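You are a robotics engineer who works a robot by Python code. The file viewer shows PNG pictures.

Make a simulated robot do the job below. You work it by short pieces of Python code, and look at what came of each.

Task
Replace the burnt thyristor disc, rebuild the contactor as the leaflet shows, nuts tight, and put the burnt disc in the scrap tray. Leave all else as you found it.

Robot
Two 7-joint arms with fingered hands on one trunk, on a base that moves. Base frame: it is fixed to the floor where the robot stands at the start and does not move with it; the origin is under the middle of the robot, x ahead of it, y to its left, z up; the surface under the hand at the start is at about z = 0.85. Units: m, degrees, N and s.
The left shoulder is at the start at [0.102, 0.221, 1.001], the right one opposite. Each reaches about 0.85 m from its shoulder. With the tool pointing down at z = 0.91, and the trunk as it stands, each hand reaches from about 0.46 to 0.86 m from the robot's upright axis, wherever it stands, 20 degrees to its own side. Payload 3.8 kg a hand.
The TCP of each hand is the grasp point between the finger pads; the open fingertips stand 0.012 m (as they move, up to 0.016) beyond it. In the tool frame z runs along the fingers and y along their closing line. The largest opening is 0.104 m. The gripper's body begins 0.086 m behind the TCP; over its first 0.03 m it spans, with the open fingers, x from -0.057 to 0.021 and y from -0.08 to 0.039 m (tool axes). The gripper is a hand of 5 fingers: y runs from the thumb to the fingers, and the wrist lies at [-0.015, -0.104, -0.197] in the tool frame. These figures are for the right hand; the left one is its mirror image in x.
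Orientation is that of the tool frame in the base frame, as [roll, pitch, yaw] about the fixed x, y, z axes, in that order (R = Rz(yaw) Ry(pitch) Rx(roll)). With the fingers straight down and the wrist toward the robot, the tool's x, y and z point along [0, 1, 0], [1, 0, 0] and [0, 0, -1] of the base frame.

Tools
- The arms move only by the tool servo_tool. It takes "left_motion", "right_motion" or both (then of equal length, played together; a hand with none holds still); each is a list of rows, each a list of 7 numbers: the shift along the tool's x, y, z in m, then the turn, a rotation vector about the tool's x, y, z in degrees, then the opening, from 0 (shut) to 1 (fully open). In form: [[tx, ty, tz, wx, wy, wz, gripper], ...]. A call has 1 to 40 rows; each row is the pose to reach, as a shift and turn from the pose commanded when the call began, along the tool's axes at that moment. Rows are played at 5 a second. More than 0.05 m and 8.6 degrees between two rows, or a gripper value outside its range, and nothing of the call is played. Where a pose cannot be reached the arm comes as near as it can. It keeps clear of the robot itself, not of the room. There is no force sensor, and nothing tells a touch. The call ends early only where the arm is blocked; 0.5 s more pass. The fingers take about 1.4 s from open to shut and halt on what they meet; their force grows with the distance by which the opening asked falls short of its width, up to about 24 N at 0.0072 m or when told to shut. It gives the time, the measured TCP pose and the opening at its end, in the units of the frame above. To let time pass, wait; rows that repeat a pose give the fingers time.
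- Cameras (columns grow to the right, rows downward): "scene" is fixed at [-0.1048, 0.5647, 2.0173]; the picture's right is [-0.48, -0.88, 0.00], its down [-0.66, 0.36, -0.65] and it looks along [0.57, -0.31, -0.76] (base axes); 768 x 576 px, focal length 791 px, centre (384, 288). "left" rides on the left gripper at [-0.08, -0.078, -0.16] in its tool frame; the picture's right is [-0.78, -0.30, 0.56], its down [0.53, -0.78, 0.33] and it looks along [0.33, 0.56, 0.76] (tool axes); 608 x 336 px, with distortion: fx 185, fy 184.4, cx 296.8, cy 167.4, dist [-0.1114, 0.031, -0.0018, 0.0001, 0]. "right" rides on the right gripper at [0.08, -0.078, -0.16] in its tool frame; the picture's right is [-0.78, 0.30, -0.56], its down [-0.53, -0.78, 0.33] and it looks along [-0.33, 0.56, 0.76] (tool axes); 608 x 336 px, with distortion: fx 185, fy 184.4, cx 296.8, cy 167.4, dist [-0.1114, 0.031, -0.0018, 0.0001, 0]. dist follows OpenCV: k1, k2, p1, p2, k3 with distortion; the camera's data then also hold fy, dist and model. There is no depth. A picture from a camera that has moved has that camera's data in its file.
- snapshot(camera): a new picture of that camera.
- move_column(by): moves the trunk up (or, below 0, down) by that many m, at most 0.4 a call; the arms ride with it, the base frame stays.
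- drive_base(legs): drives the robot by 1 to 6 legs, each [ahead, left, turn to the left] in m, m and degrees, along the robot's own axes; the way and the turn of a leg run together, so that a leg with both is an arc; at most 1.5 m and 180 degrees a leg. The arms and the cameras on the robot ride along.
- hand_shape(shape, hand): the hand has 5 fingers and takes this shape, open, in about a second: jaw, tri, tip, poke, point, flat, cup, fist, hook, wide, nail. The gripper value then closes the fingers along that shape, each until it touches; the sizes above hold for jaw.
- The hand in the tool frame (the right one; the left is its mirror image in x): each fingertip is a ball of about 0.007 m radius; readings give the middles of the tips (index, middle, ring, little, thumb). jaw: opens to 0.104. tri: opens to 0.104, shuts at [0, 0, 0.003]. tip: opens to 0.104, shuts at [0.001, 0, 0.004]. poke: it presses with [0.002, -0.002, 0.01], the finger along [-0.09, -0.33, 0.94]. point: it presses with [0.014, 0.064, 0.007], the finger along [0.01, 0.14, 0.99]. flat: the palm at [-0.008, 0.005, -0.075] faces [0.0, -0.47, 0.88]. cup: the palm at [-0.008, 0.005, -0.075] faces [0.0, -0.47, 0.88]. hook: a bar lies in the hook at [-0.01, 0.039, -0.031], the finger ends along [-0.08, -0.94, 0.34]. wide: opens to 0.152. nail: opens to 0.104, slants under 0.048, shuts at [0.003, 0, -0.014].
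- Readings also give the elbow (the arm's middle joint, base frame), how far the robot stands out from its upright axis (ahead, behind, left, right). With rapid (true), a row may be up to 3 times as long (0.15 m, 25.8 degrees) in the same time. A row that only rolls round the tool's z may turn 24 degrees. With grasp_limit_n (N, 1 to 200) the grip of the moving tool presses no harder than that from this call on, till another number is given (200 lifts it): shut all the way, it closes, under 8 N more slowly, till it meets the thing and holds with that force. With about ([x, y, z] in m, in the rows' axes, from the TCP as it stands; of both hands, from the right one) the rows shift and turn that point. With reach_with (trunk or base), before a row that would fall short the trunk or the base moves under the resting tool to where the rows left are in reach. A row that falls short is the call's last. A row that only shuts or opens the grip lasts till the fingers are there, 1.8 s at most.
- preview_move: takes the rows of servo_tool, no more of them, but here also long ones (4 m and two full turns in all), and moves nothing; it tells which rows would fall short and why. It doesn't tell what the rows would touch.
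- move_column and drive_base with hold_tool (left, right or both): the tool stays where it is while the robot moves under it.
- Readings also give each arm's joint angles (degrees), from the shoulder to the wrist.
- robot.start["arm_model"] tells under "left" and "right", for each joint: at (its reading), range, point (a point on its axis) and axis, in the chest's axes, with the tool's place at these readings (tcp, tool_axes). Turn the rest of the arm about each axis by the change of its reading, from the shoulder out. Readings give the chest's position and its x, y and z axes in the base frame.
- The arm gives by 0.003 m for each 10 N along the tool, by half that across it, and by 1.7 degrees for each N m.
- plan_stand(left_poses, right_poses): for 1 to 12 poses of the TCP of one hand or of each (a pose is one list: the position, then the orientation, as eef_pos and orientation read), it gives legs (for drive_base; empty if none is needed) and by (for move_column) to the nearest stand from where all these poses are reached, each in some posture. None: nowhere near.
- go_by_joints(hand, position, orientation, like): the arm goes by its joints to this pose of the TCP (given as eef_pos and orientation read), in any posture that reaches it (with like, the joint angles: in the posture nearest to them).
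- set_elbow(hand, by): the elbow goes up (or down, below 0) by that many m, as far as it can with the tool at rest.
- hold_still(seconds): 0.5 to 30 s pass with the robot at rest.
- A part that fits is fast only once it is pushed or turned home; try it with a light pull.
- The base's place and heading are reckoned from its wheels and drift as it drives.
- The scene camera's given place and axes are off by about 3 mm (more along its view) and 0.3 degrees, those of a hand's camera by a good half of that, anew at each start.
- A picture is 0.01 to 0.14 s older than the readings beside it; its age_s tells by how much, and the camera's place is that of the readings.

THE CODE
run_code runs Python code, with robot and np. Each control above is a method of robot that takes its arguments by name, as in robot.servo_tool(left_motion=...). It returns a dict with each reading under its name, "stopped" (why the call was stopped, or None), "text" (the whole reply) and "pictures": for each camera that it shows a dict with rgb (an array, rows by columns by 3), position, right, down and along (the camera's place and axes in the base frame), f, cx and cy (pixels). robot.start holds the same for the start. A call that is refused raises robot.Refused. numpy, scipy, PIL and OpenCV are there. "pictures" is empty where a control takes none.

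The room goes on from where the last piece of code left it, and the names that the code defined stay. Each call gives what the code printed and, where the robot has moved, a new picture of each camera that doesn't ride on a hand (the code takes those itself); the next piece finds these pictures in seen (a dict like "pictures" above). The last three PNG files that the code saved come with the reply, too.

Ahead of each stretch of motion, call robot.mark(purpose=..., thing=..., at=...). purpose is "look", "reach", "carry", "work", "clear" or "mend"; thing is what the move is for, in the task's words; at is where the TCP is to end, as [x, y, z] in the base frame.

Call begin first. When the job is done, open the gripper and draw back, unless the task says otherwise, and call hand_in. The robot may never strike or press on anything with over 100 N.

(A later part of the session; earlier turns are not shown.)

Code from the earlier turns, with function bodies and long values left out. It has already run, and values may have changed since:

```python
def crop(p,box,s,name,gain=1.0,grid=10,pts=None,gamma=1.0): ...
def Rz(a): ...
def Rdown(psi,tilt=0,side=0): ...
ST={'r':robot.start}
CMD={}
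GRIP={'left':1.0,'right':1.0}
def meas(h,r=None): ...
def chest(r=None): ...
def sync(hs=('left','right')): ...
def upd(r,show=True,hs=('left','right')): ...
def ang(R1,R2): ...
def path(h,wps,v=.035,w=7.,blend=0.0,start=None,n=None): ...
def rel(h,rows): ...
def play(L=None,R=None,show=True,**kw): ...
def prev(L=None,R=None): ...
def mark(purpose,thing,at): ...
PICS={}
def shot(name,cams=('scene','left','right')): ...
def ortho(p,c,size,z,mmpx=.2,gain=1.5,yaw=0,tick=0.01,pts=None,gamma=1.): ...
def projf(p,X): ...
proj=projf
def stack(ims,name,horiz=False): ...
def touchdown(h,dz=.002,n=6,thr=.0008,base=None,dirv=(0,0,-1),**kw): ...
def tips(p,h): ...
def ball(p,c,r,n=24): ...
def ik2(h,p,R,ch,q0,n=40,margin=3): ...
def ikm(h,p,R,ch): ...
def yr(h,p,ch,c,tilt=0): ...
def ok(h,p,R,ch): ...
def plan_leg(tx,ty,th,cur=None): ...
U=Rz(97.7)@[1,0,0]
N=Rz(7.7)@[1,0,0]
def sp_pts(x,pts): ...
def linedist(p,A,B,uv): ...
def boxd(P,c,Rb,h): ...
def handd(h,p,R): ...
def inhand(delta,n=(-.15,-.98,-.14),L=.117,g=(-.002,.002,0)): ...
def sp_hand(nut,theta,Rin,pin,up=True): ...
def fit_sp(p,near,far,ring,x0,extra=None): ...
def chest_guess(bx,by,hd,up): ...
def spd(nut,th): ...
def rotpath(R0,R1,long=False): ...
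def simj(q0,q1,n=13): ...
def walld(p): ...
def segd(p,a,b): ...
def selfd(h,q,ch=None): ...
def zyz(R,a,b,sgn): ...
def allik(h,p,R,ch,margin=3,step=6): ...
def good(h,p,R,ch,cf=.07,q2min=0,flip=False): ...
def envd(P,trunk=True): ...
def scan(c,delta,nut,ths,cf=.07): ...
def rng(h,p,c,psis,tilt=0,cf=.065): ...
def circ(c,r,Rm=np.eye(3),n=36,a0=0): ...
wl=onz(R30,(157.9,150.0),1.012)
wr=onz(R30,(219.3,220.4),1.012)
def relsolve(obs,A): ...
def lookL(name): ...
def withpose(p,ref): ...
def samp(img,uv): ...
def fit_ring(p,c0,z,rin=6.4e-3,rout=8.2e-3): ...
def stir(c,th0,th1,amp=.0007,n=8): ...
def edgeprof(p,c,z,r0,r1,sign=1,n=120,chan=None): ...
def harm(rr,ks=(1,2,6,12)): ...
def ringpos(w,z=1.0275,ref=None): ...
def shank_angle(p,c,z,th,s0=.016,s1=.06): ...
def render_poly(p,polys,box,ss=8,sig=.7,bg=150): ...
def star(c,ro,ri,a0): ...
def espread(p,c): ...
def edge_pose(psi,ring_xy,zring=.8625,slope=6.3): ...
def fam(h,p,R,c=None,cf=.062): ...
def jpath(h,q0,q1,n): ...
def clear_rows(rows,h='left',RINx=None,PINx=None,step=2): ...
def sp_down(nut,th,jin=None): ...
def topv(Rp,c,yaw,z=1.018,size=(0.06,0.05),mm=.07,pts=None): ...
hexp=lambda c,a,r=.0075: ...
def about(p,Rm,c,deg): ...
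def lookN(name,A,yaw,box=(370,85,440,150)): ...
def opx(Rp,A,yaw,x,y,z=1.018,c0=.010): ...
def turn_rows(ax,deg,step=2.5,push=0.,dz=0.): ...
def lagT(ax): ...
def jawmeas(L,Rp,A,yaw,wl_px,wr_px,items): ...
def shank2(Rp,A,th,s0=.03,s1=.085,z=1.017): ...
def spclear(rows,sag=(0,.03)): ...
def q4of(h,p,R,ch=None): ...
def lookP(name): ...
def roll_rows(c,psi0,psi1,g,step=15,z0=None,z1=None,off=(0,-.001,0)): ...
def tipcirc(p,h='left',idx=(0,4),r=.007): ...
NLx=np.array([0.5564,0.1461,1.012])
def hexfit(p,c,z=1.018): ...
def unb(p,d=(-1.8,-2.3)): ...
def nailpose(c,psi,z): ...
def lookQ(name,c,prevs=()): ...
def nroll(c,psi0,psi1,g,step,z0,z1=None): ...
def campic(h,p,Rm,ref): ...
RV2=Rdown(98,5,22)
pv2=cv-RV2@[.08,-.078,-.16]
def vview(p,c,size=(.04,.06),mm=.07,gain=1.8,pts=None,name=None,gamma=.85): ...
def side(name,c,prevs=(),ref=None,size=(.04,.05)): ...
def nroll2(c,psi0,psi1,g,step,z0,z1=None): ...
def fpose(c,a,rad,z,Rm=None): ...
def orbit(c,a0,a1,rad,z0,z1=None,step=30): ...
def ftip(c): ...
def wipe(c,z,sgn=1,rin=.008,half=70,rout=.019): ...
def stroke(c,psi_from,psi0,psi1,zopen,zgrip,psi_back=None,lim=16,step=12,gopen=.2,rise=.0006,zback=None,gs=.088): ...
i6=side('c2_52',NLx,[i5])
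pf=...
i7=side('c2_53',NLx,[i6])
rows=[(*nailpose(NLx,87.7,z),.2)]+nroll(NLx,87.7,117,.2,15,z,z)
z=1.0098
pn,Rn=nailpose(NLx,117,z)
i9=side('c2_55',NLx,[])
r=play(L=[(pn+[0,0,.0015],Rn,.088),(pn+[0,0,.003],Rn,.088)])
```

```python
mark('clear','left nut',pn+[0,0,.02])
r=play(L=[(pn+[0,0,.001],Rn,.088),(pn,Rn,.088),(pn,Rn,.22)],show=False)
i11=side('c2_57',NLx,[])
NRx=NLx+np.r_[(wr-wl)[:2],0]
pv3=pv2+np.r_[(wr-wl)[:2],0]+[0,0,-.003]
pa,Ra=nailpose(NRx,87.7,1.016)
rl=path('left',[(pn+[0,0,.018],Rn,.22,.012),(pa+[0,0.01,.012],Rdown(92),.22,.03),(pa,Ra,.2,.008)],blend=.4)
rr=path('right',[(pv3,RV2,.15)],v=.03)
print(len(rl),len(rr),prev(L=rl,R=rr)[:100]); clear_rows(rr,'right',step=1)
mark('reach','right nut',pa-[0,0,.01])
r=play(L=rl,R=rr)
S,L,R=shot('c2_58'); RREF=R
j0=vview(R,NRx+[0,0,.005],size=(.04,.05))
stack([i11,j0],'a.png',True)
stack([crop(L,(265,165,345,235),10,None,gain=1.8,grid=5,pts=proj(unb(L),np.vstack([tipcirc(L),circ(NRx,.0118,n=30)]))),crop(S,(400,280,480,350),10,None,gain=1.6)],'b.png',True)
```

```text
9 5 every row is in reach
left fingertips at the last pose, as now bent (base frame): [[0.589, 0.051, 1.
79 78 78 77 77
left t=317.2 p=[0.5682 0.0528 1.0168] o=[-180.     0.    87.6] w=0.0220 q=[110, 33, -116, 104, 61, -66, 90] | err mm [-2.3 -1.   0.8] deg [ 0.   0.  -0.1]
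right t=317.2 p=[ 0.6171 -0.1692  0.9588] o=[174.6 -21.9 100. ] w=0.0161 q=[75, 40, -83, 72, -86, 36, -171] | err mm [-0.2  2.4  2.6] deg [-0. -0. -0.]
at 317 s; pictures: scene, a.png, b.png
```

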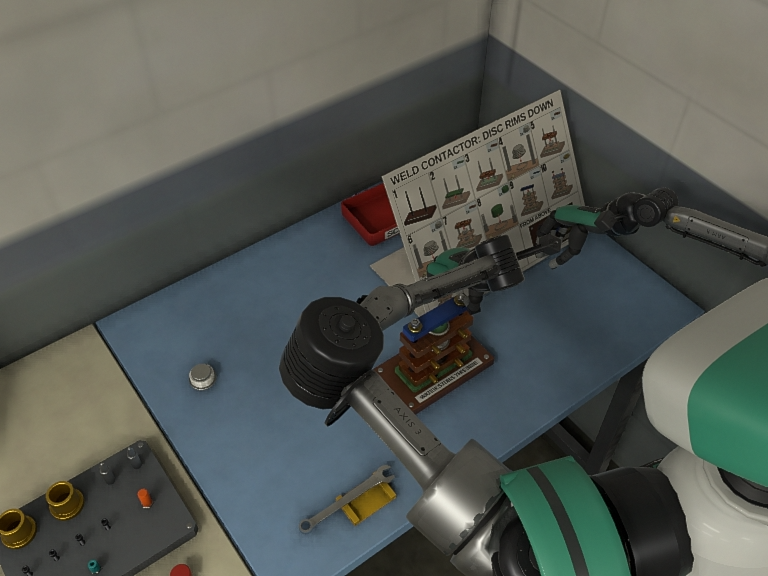

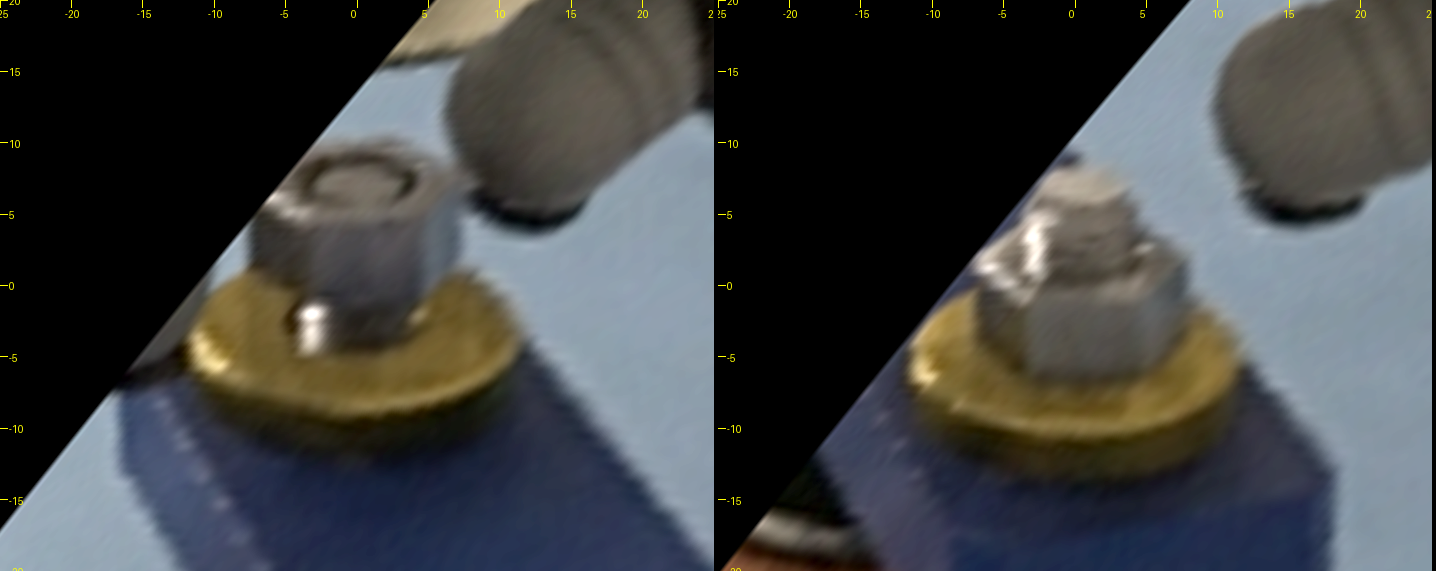

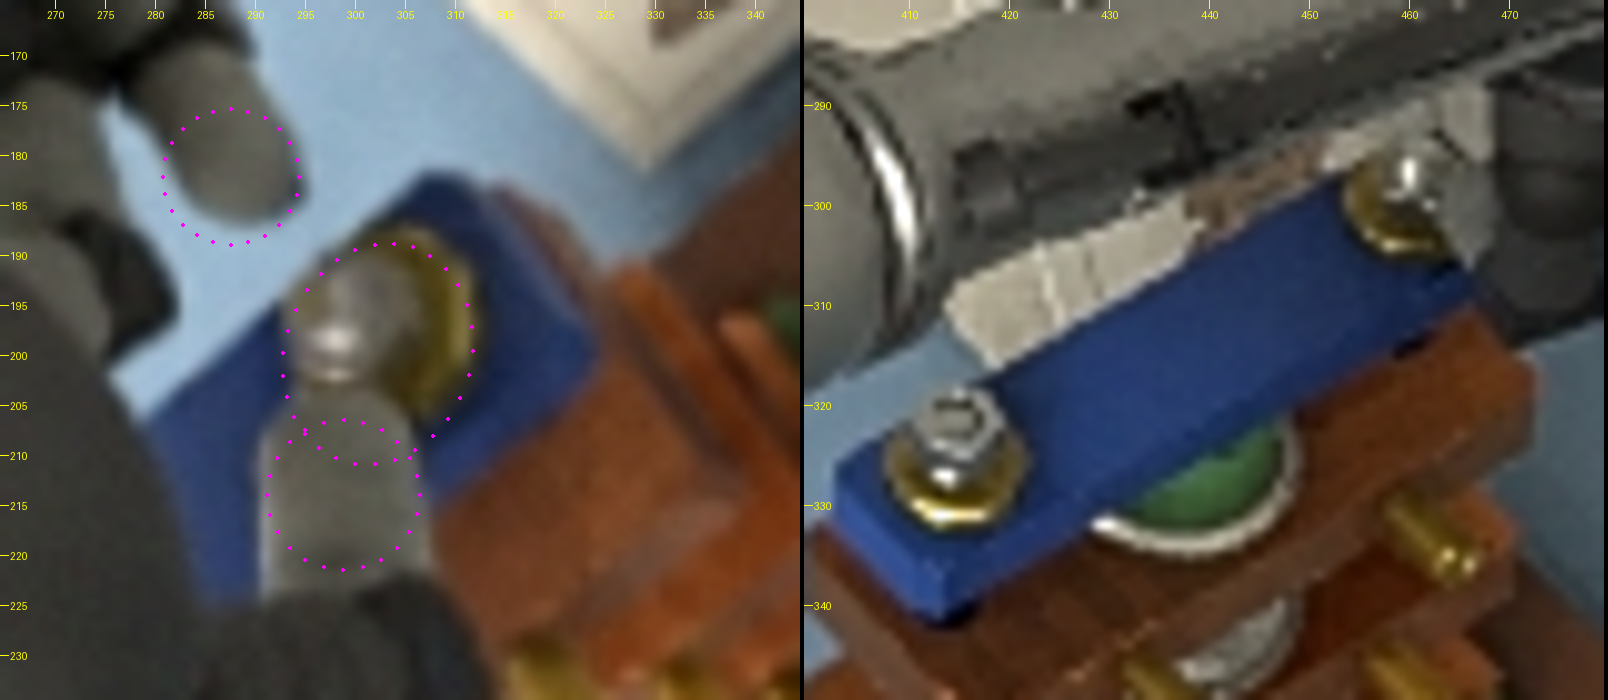

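```python
mark('work','right nut',pa-[0,0,.012])
print(prev(L=nroll(NRx,87.7,-12,.2,23,1.016,1.016))[:60])
play(L=nroll(NRx,87.7,-12,.2,23,1.016,1.016)+[(*nailpose(NRx,-12,1.0105),.2),(*nailpose(NRx,-12,1.0072),.2)],show=False)
print(prev(L=nroll(NRx,-12,172,.2,12,1.0072))[:60])
stroke(NRx,-12,-12,172,1.0072,1.0032,87.7,gs=.07,zback=1.008)
j1=side('c2_59',NRx,[j0])
```

```text
every row is in reach
left fingertips at the last pose, as n
left hand would fall short: row 17 (row 17: joint 6 at its e
t 324.5 w 0.0085 err [1.1 0.2 1.8] tips rel [[-0.9, 10.8, 7.7], [-1.0, -12.6, 8.0]]
at 326 s; pictures: scene, a.png
```

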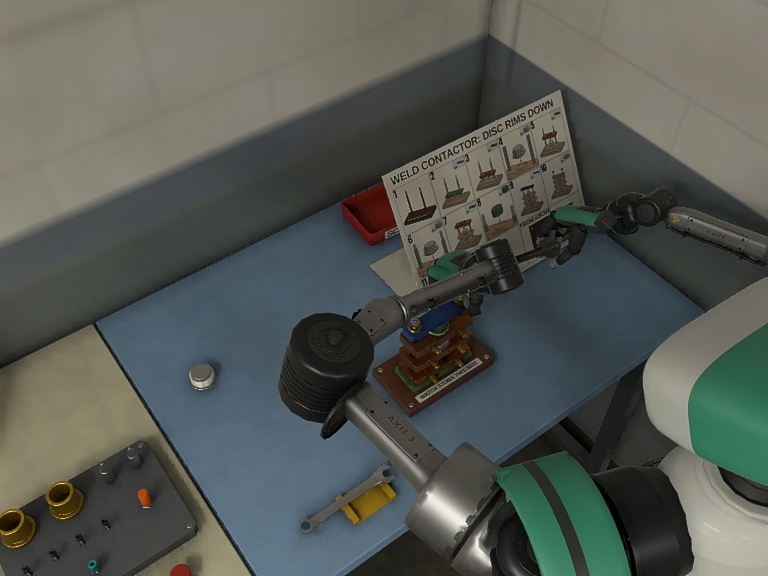

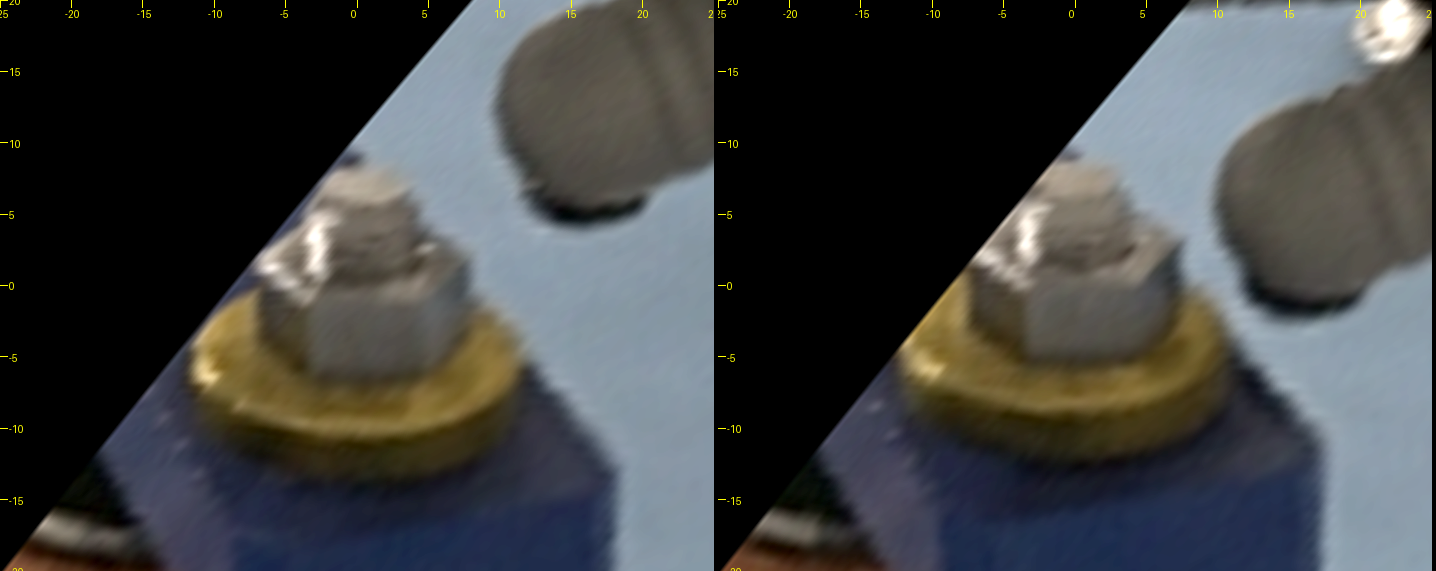

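```python
pf=87.7; zo=1.008
for k,(zg,gs) in enumerate(((1.004,.07),(1.0048,.07),(1.0056,.078),(1.0064,.085))):
    e=stroke(NRx,pf,-11,172,zo,zg,-11 if k<3 else 87.7,gs=gs,zback=zo,step=13); pf=-11
    if e>3.5: break
j2=side('c2_60',NRx,[j1])
```

```text
t 332.7 w 0.0097 err [ 0.9 -0.7  1.4] tips rel [[-1.4, 10.9, 8.3], [-0.2, -11.7, 9.4]]
t 340.8 w 0.0105 err [1.1 0.  2.2] tips rel [[-1.0, 12.6, 10.4], [-2.1, -11.2, 11.9]]
t 348.1 w 0.0093 err [ 0.9  0.9 -1.2] tips rel [[-2.0, 12.5, 7.7], [-0.0, -10.6, 8.4]]
t 355.7 w 0.0099 err [0.5 1.3 0.5] tips rel [[-2.1, 13.7, 9.7], [0.0, -10.6, 10.8]]
at 357 s; pictures: scene, a.png
```

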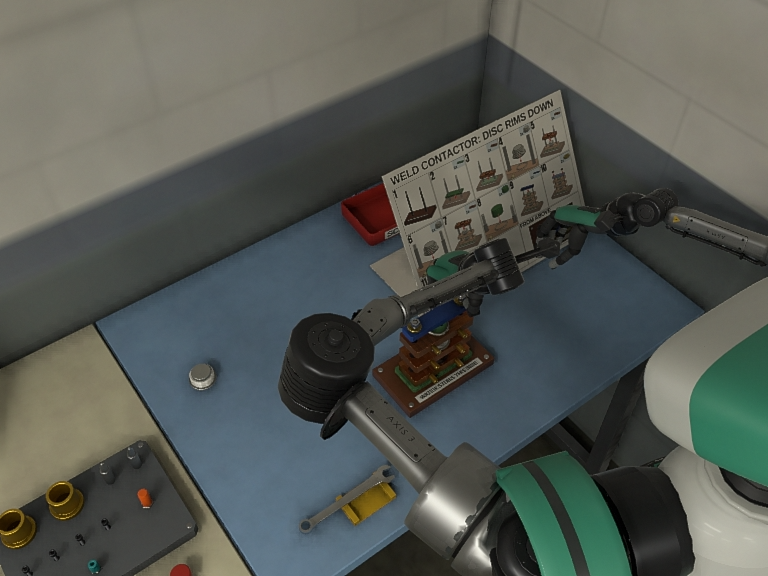

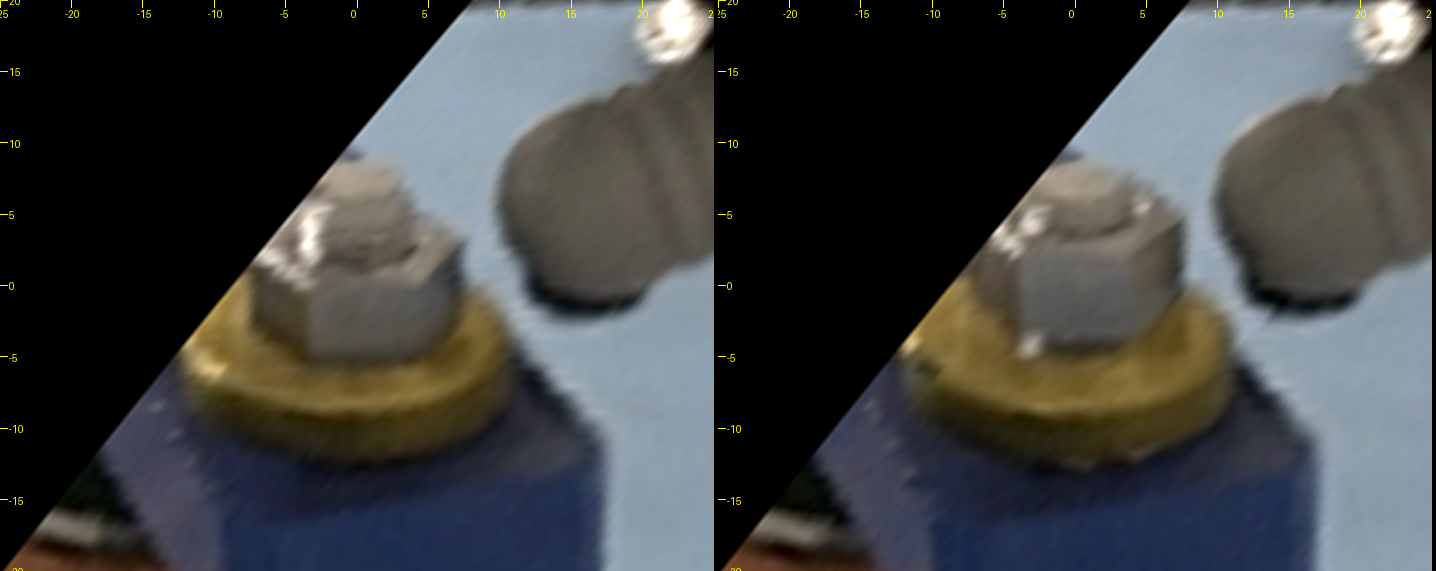

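```python
pf=87.7; zo=1.0086
for k,zg in enumerate((1.0072,1.0080,1.0086,1.0088)):
    zo2=max(zo,zg)
    if k==0: play(L=[(*nailpose(NRx,87.7,zo),.2)],show=False)
    e=stroke(NRx,pf,-11,172,zo,zg,-11,gs=.088,zback=zo,step=14); pf=-11
    if e>3.5: break
if e<=3.5:
    stroke(NRx,-11,-11,110,zo,1.009,None,gs=.088,step=14)
    j3=side('c2_61',NRx,[j2])
```

```text
t 364.2 w 0.0102 err [-0.4  0.1 -0.5] tips rel [[1.1, 11.2, 9.6], [1.2, -11.8, 10.2]]
t 372.5 w 0.0109 err [-0.2 -0.1  1.2] tips rel [[0.1, 12.2, 12.5], [0.1, -12.4, 13.3]]
t 380.7 w 0.0097 err [-0.3  0.   0. ] tips rel [[0.3, 12.4, 11.4], [-0.4, -11.4, 11.3]]
t 388.5 w 0.0099 err [ 0.2 -0.3 -1.4] tips rel [[-1.4, 12.0, 10.4], [0.0, -12.6, 10.4]]
t 395.4 w 0.0098 err [ 2.  -0.1 -0.4] tips rel [[-1.0, 13.0, 11.0], [-0.8, -11.6, 11.6]]
at 395 s; pictures: scene, a.png
```

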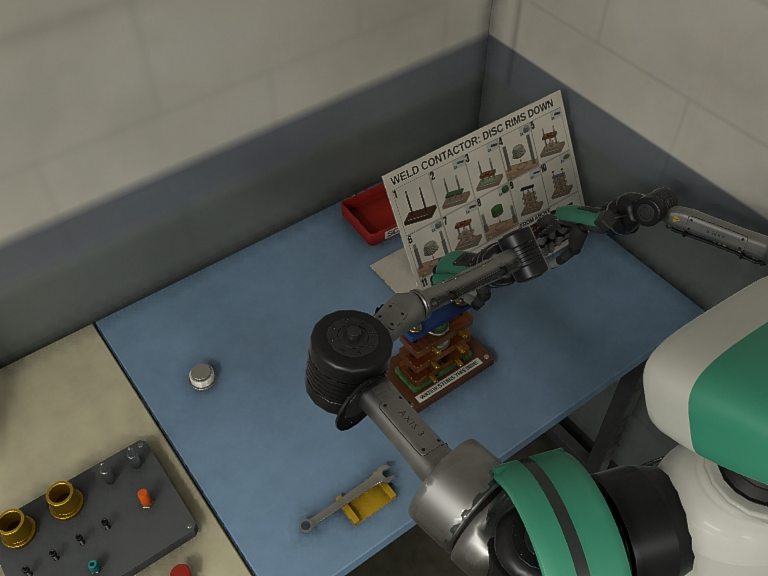

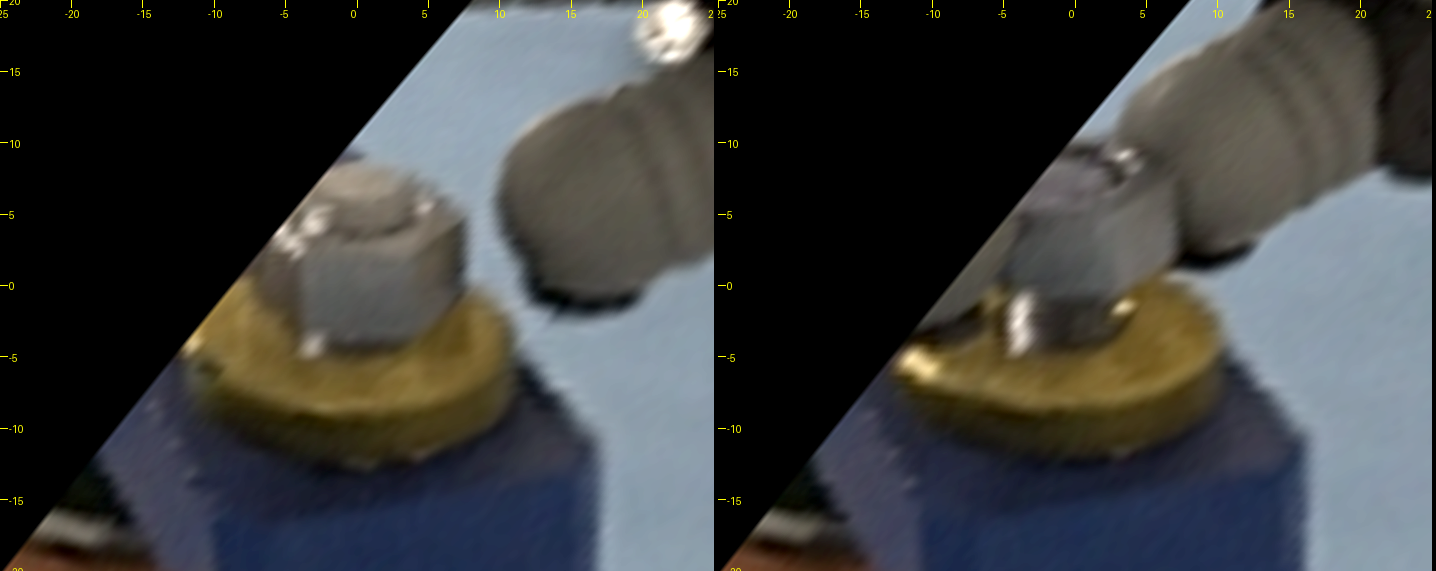

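```python
pn,Rn=CMD['left']
r=play(L=[(pn+[0,0,.0012],Rn,.088),(pn+[0,0,.0027],Rn,.088)]); print(np.array(r['left_fingertips'])[[0,4]])
j4=side('c2_62',NRx,[j3])
```

```text
left t=396.1 p=[0.5696 0.0544 1.0114] o=[-180.    -0.2  110.5] w=0.0099 q=[96, 29, -101, 98, 56, -89, 104] | err mm [ 0.4  0.4 -0.9] deg [0.2 0.1 0.5]
[[-0.0038  0.0117 -0.013 ]
 [-0.0026 -0.0128 -0.0159]]
at 396 s; pictures: scene, a.png
```

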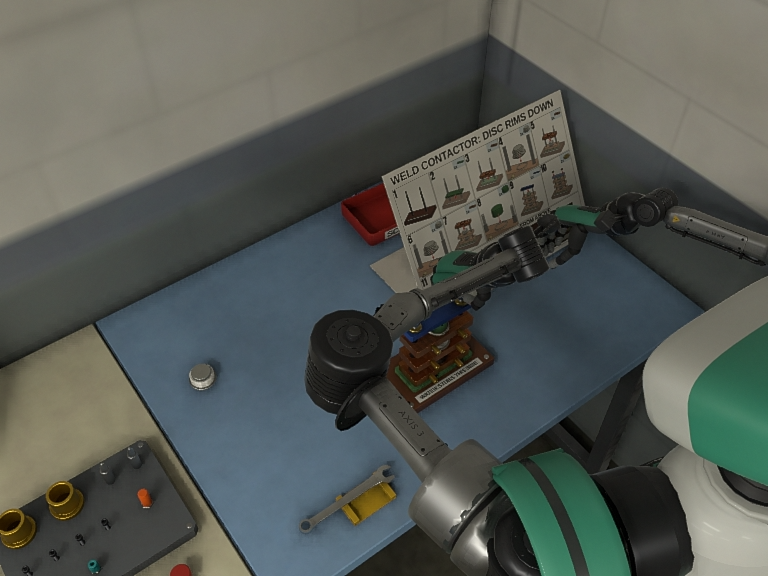

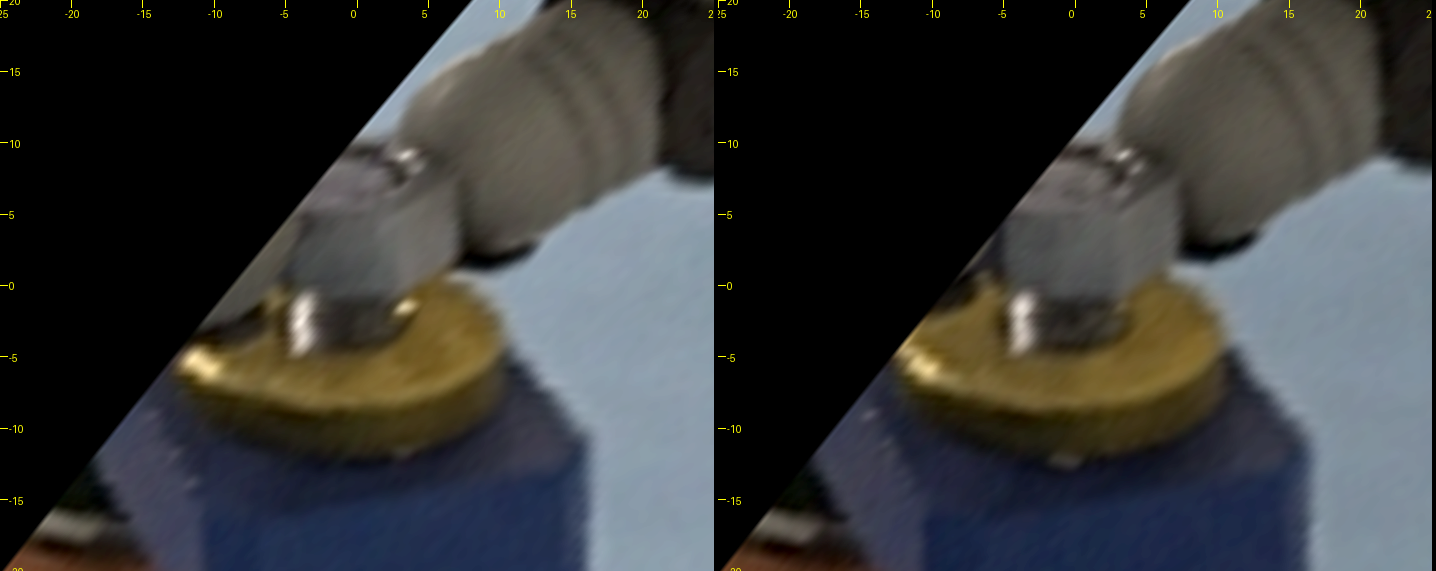

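```python
z=1.0092
r=play(L=[(*nailpose(NRx,110,z),.088)]+nroll(NRx,110,172,.088,14,z)+[(*nailpose(NRx,172,z),.2)]+nroll(NRx,172,-11,.2,23,z),show=False)
stroke(NRx,-11,-11,110,z,z,None,gs=.088,step=14,rise=.0003)
j5=side('c2_63',NRx,[])
pn,Rn=CMD['left']
r=play(L=[(pn+[0,0,.0015],Rn,.088),(pn+[0,0,.003],Rn,.088)]); print(np.array(r['left_fingertips'])[[0,4]])
j6=side('c2_64',NRx,[j5])
```

```text
t 404.5 w 0.0095 err [ 2.  -0.  -0.3] tips rel [[-2.2, 14.7, 12.0], [0.3, -11.8, 11.9]]
left t=405.2 p=[0.5689 0.0538 1.012 ] o=[-179.8   -0.1  110. ] w=0.0098 q=[95, 29, -100, 97, 55, -89, 104] | err mm [-0.3 -0.2 -0.5] deg [0.  0.2 0. ]
[[-0.0031  0.0119 -0.0125]
 [-0.0032 -0.0142 -0.0156]]
at 405 s; pictures: scene, a.png
```

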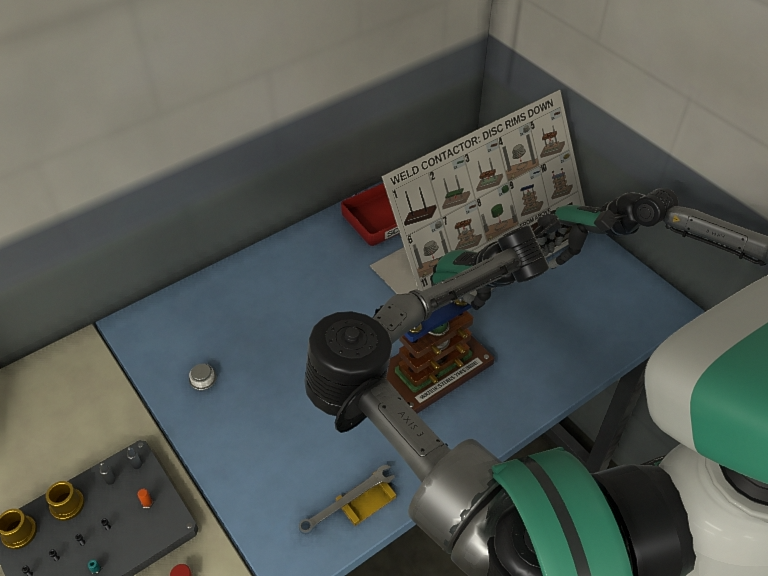

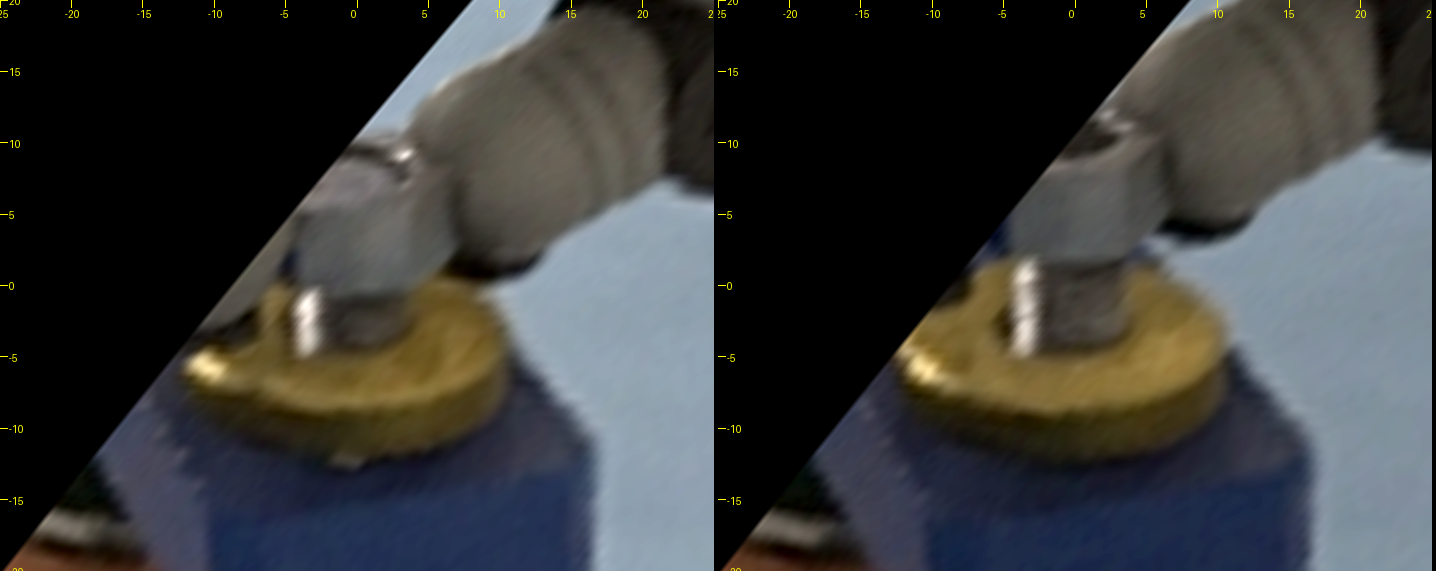

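```python
CC=(NLx+NRx)/2; print(CC)
mark('clear','right nut',pn+[0,0,.03])
r=play(L=[(pn+[0,0,.001],Rn,.088),(pn,Rn,.088),(pn,Rn,.22)],show=False)
RB=Rdown(97.7)
mark('reach','blue bar',np.r_[CC[:2],1.009])
r=play(L=path('left',[(pn+[0,0,.02],Rn,.3,.014),(np.r_[CC[:2],1.045],RB,.4,.03)],blend=.4))
r=upd(robot.hand_shape(shape='tri',hand='left'),hs=('left',)); GRIP['left']=1.0
S,L,R=shot('c2_65')
crop(L,(220,110,440,280),5,'a.png',gain=1.6); crop(R,(0,0,304,260),4,'b.png',gain=1.6,grid=20); crop(S,(360,280,510,420),7,'c.png',gain=1.6)
```

```text
[0.5629 0.0984 1.012 ]
left t=408.6 p=[0.5628 0.0978 1.0449] o=[179.8  -0.1  97.9] w=0.0412 q=[99, 42, -100, 109, 56, -82, 90] | err mm [-0.1 -0.6 -0.1] deg [ 0.1 -0.2  0.2]
left t=409.5 p=[0.5629 0.098  1.0444] o=[179.8   0.   97.9] w=0.0987 q=[99, 42, -100, 109, 56, -83, 90] | err mm [ 0.  -0.4 -0.6] deg [ 0.  -0.2  0.2]
at 409 s; pictures: scene, a.png, b.png, c.png
```

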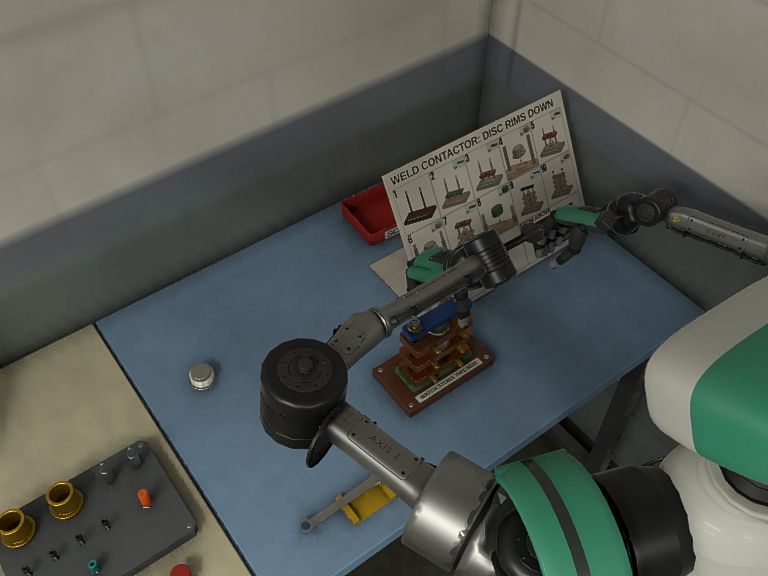

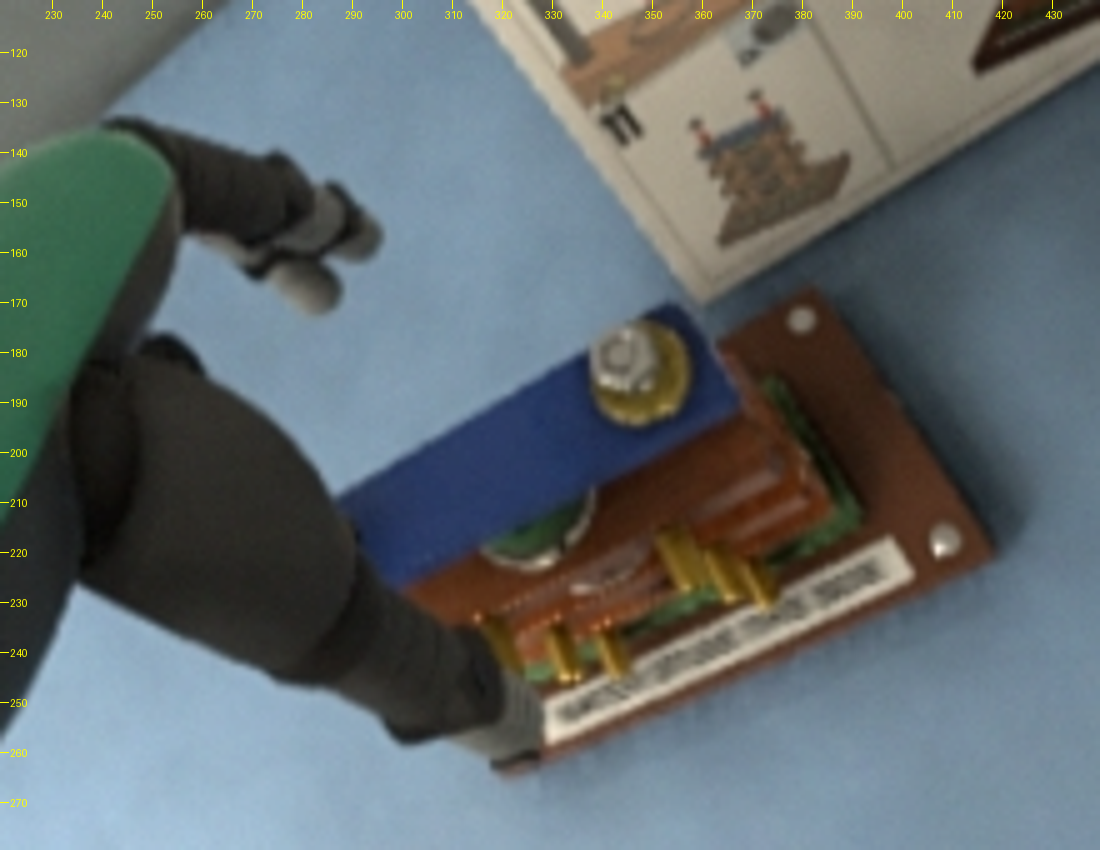

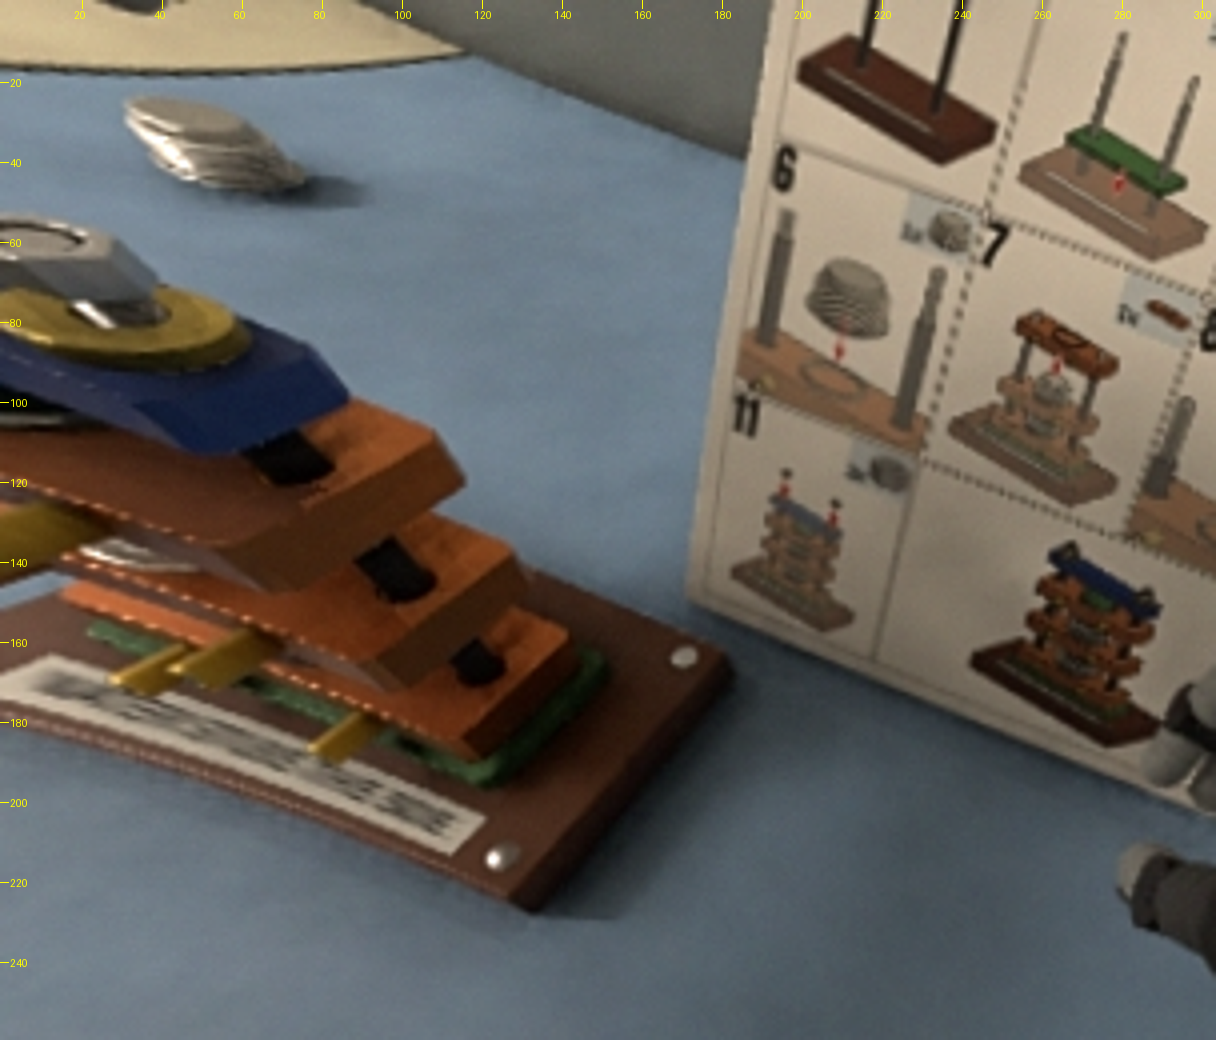

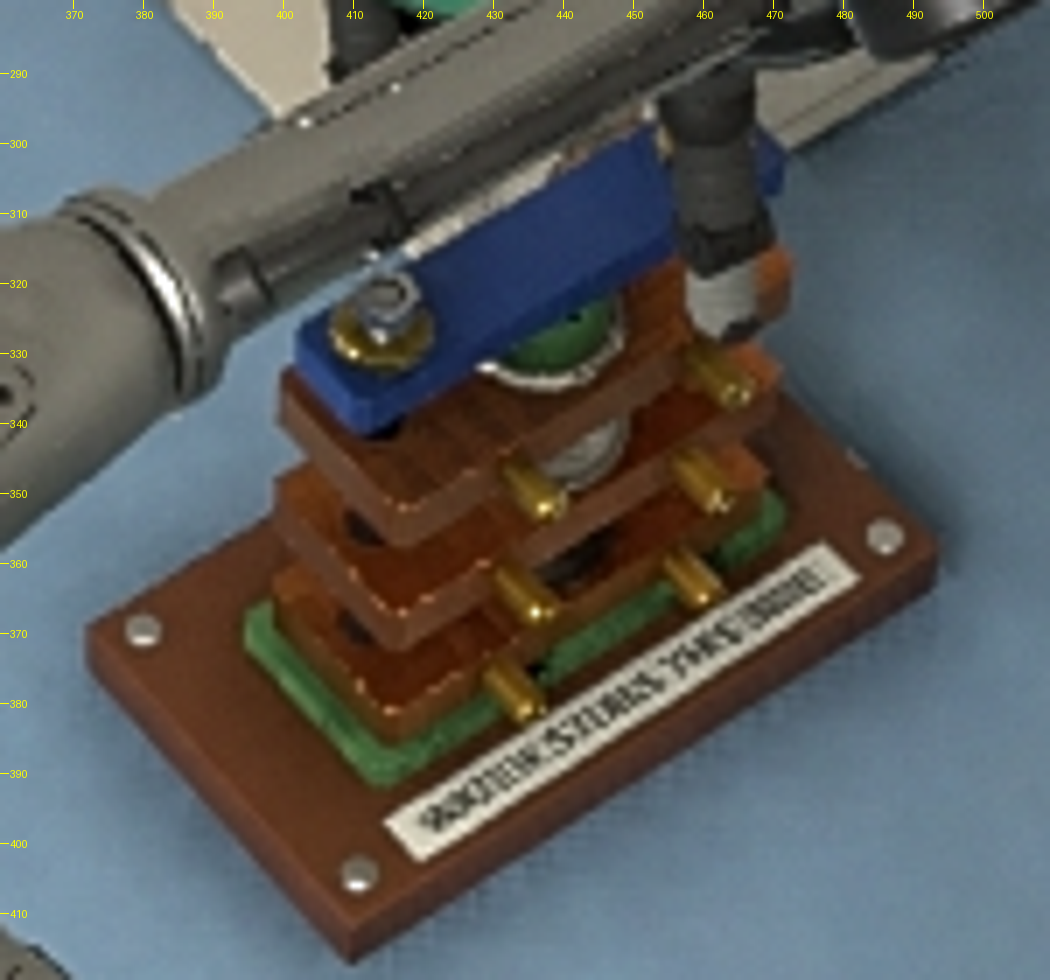

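```python
def W(u,n,z): return np.array([*(CC[:2]+u*U[:2]+n*N[:2]),z])
def boxpts(c,hu,hn,z0,z1,yaw=7.7,k=14):
    Uv=Rz(yaw)@[0,1,0];Nv=Rz(yaw)@[1,0,0]; c=np.array([c[0],c[1],0]); out=[]
    cs=[c+a*hu*Uv+b*hn*Nv for a,b in ((1,1),(1,-1),(-1,-1),(-1,1))]
    for z in (z0,z1):
        for i in range(4):
            n=k if i%2 else k//2
            for t in np.linspace(0,1,n,endpoint=False): out.append(cs[i]+(cs[(i+1)%4]-cs[i])*t+[0,0,z])
    return np.array(out)
Sb=unb(S,(-.5,-.9)); Lb=unb(L)
for z in (1.010,1.0,.98,.968,.94,.928,.90,.888,.872): print(z,proj(Sb,W(.061,-.023,z)).round(1),proj(Sb,W(.061,-.013,z)).round(1))
R41=PICS['c2_41','r']; R41=withpose(R41,PICS['c2_34','r'])
pts=np.vstack([boxpts(CC,.062,.014,1.000,1.010),boxpts(CC,.062,.024,.967,.979),boxpts(CC,.062,.024,.928,.940),boxpts(CC,.062,.024,.889,.901)])
crop(S,(380,280,500,400),9,'a.png',gain=1.8,pts=proj(Sb,pts))
crop(R41,(10,60,240,240),6,'b.png',gain=1.8,pts=proj(R41,pts))
```

```text
1.01 [[416.4 341. ]] [[412.5 336.9]]
1.0 [[416.2 344.7]] [[412.3 340.7]]
0.98 [[415.8 352.1]] [[412.  348.1]]
0.968 [[415.5 356.5]] [[411.8 352.5]]
0.94 [[415.  366.4]] [[411.3 362.4]]
0.928 [[414.8 370.6]] [[411.1 366.6]]
0.9 [[414.3 380. ]] [[410.7 376.1]]
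0.888 [[414.1 384. ]] [[410.5 380.1]]
0.872 [[413.8 389.2]] [[410.3 385.3]]
at 409 s; pictures: a.png, b.png
```

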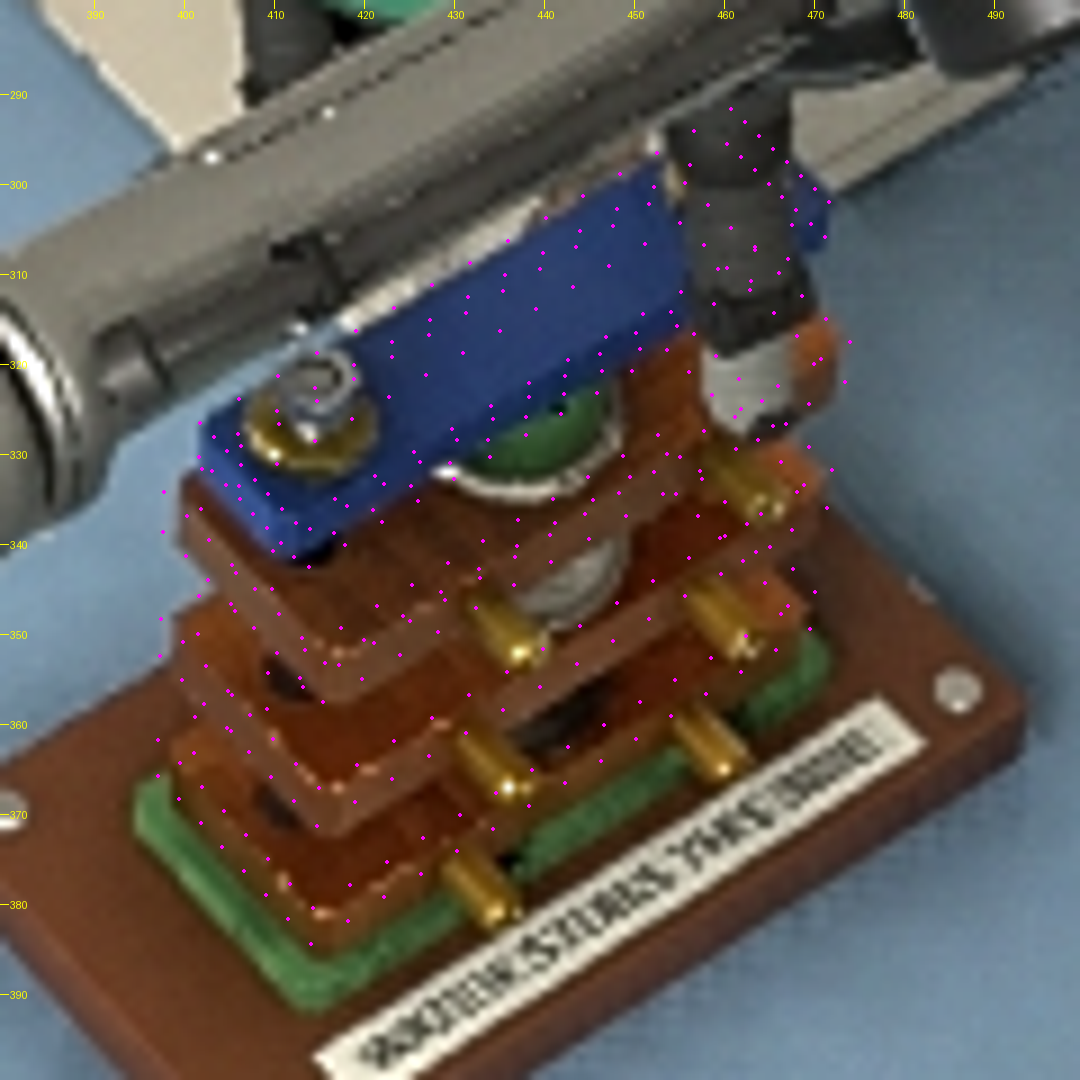

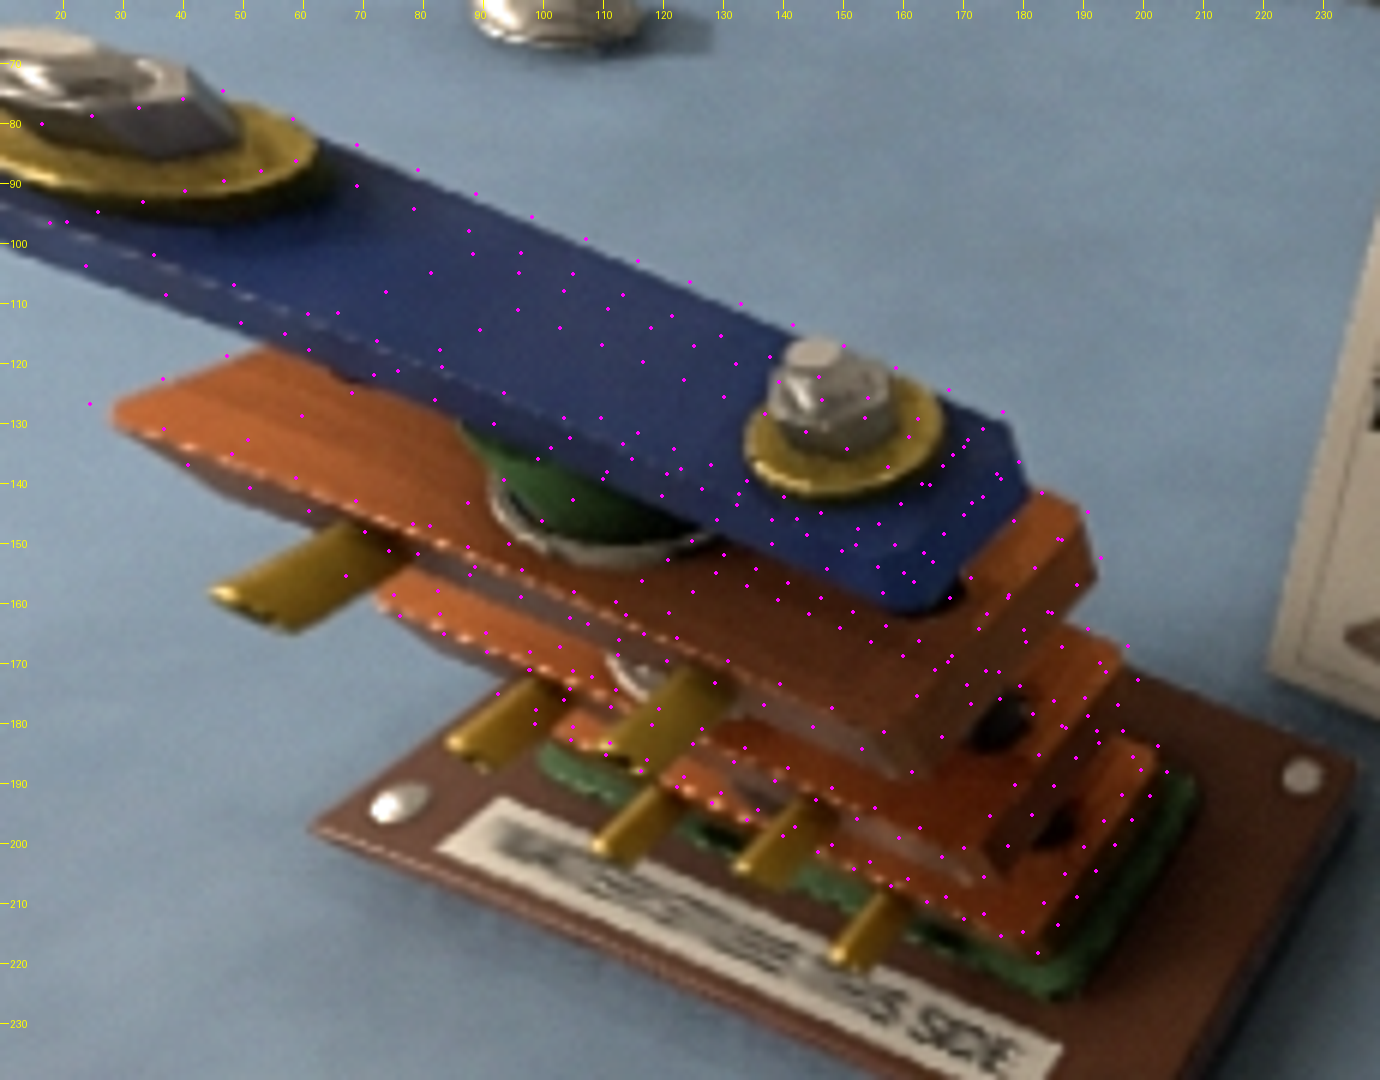

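```python
RB=Rdown(97.7,2)
pb=np.r_[CC[:2]+[.0005,.0005],1.0097]
mark('reach','blue bar',pb)
rows=path('left',[(pb+[0,0,.016],RB,.5,.008),(pb,RB,.42,.006)])
rows=[(a,b,max(.42,1-.2*(i+1))) for i,(a,b,c) in enumerate(rows)]
r=play(L=rows); print(np.array(r['left_fingertips'])[[0,1,4]])
r=play(L=[(pb,RB,0.)],grasp_limit_n=20); print(np.array(r['left_fingertips'])[[0,1,4]])
def trel(c=None):
    P,Rm=meas('left'); T=np.array(ST['r']['left_fingertips'])[[0,1,4]]@Rm.T+P-(np.r_[CC[:2],0] if c is None else c); print('tips u,n,z',np.stack([T@U,T@N,T[:,2]],1).round(4).tolist())
trel()
S,L,R=shot('c2_66')
stack([crop(L,(240,130,400,270),5,None,gain=1.6),crop(S,(380,280,500,380),7,None,gain=1.8)],'a.png',True)
```

```text
left t=411.3 p=[0.5629 0.099  1.0102] o=[178.2  -0.2  97.9] w=0.0427 q=[96, 42, -102, 110, 50, -81, 94] | err mm [-0.5  0.1  0.5] deg [0.2 0.2 0.2]
[[-0.0081  0.0288  0.0039]
 [ 0.0093  0.0281  0.0044]
 [-0.0004 -0.0298  0.0031]]
left t=413.0 p=[0.5633 0.0989 1.0102] o=[178.3  -0.1  97.7] w=0.0235 q=[96, 42, -102, 110, 50, -81, 94] | err mm [-0.1  0.   0.5] deg [0.1 0.3 0. ]
[[-0.0088  0.0191  0.004 ]
 [ 0.009   0.0186  0.0039]
 [ 0.     -0.0184  0.0033]]
tips u,n,z [[-0.0083, 0.0197, 1.0068], [0.0095, 0.0192, 1.0069], [0.0005, -0.0178, 1.0064]]
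at 413 s; pictures: scene, a.png
```

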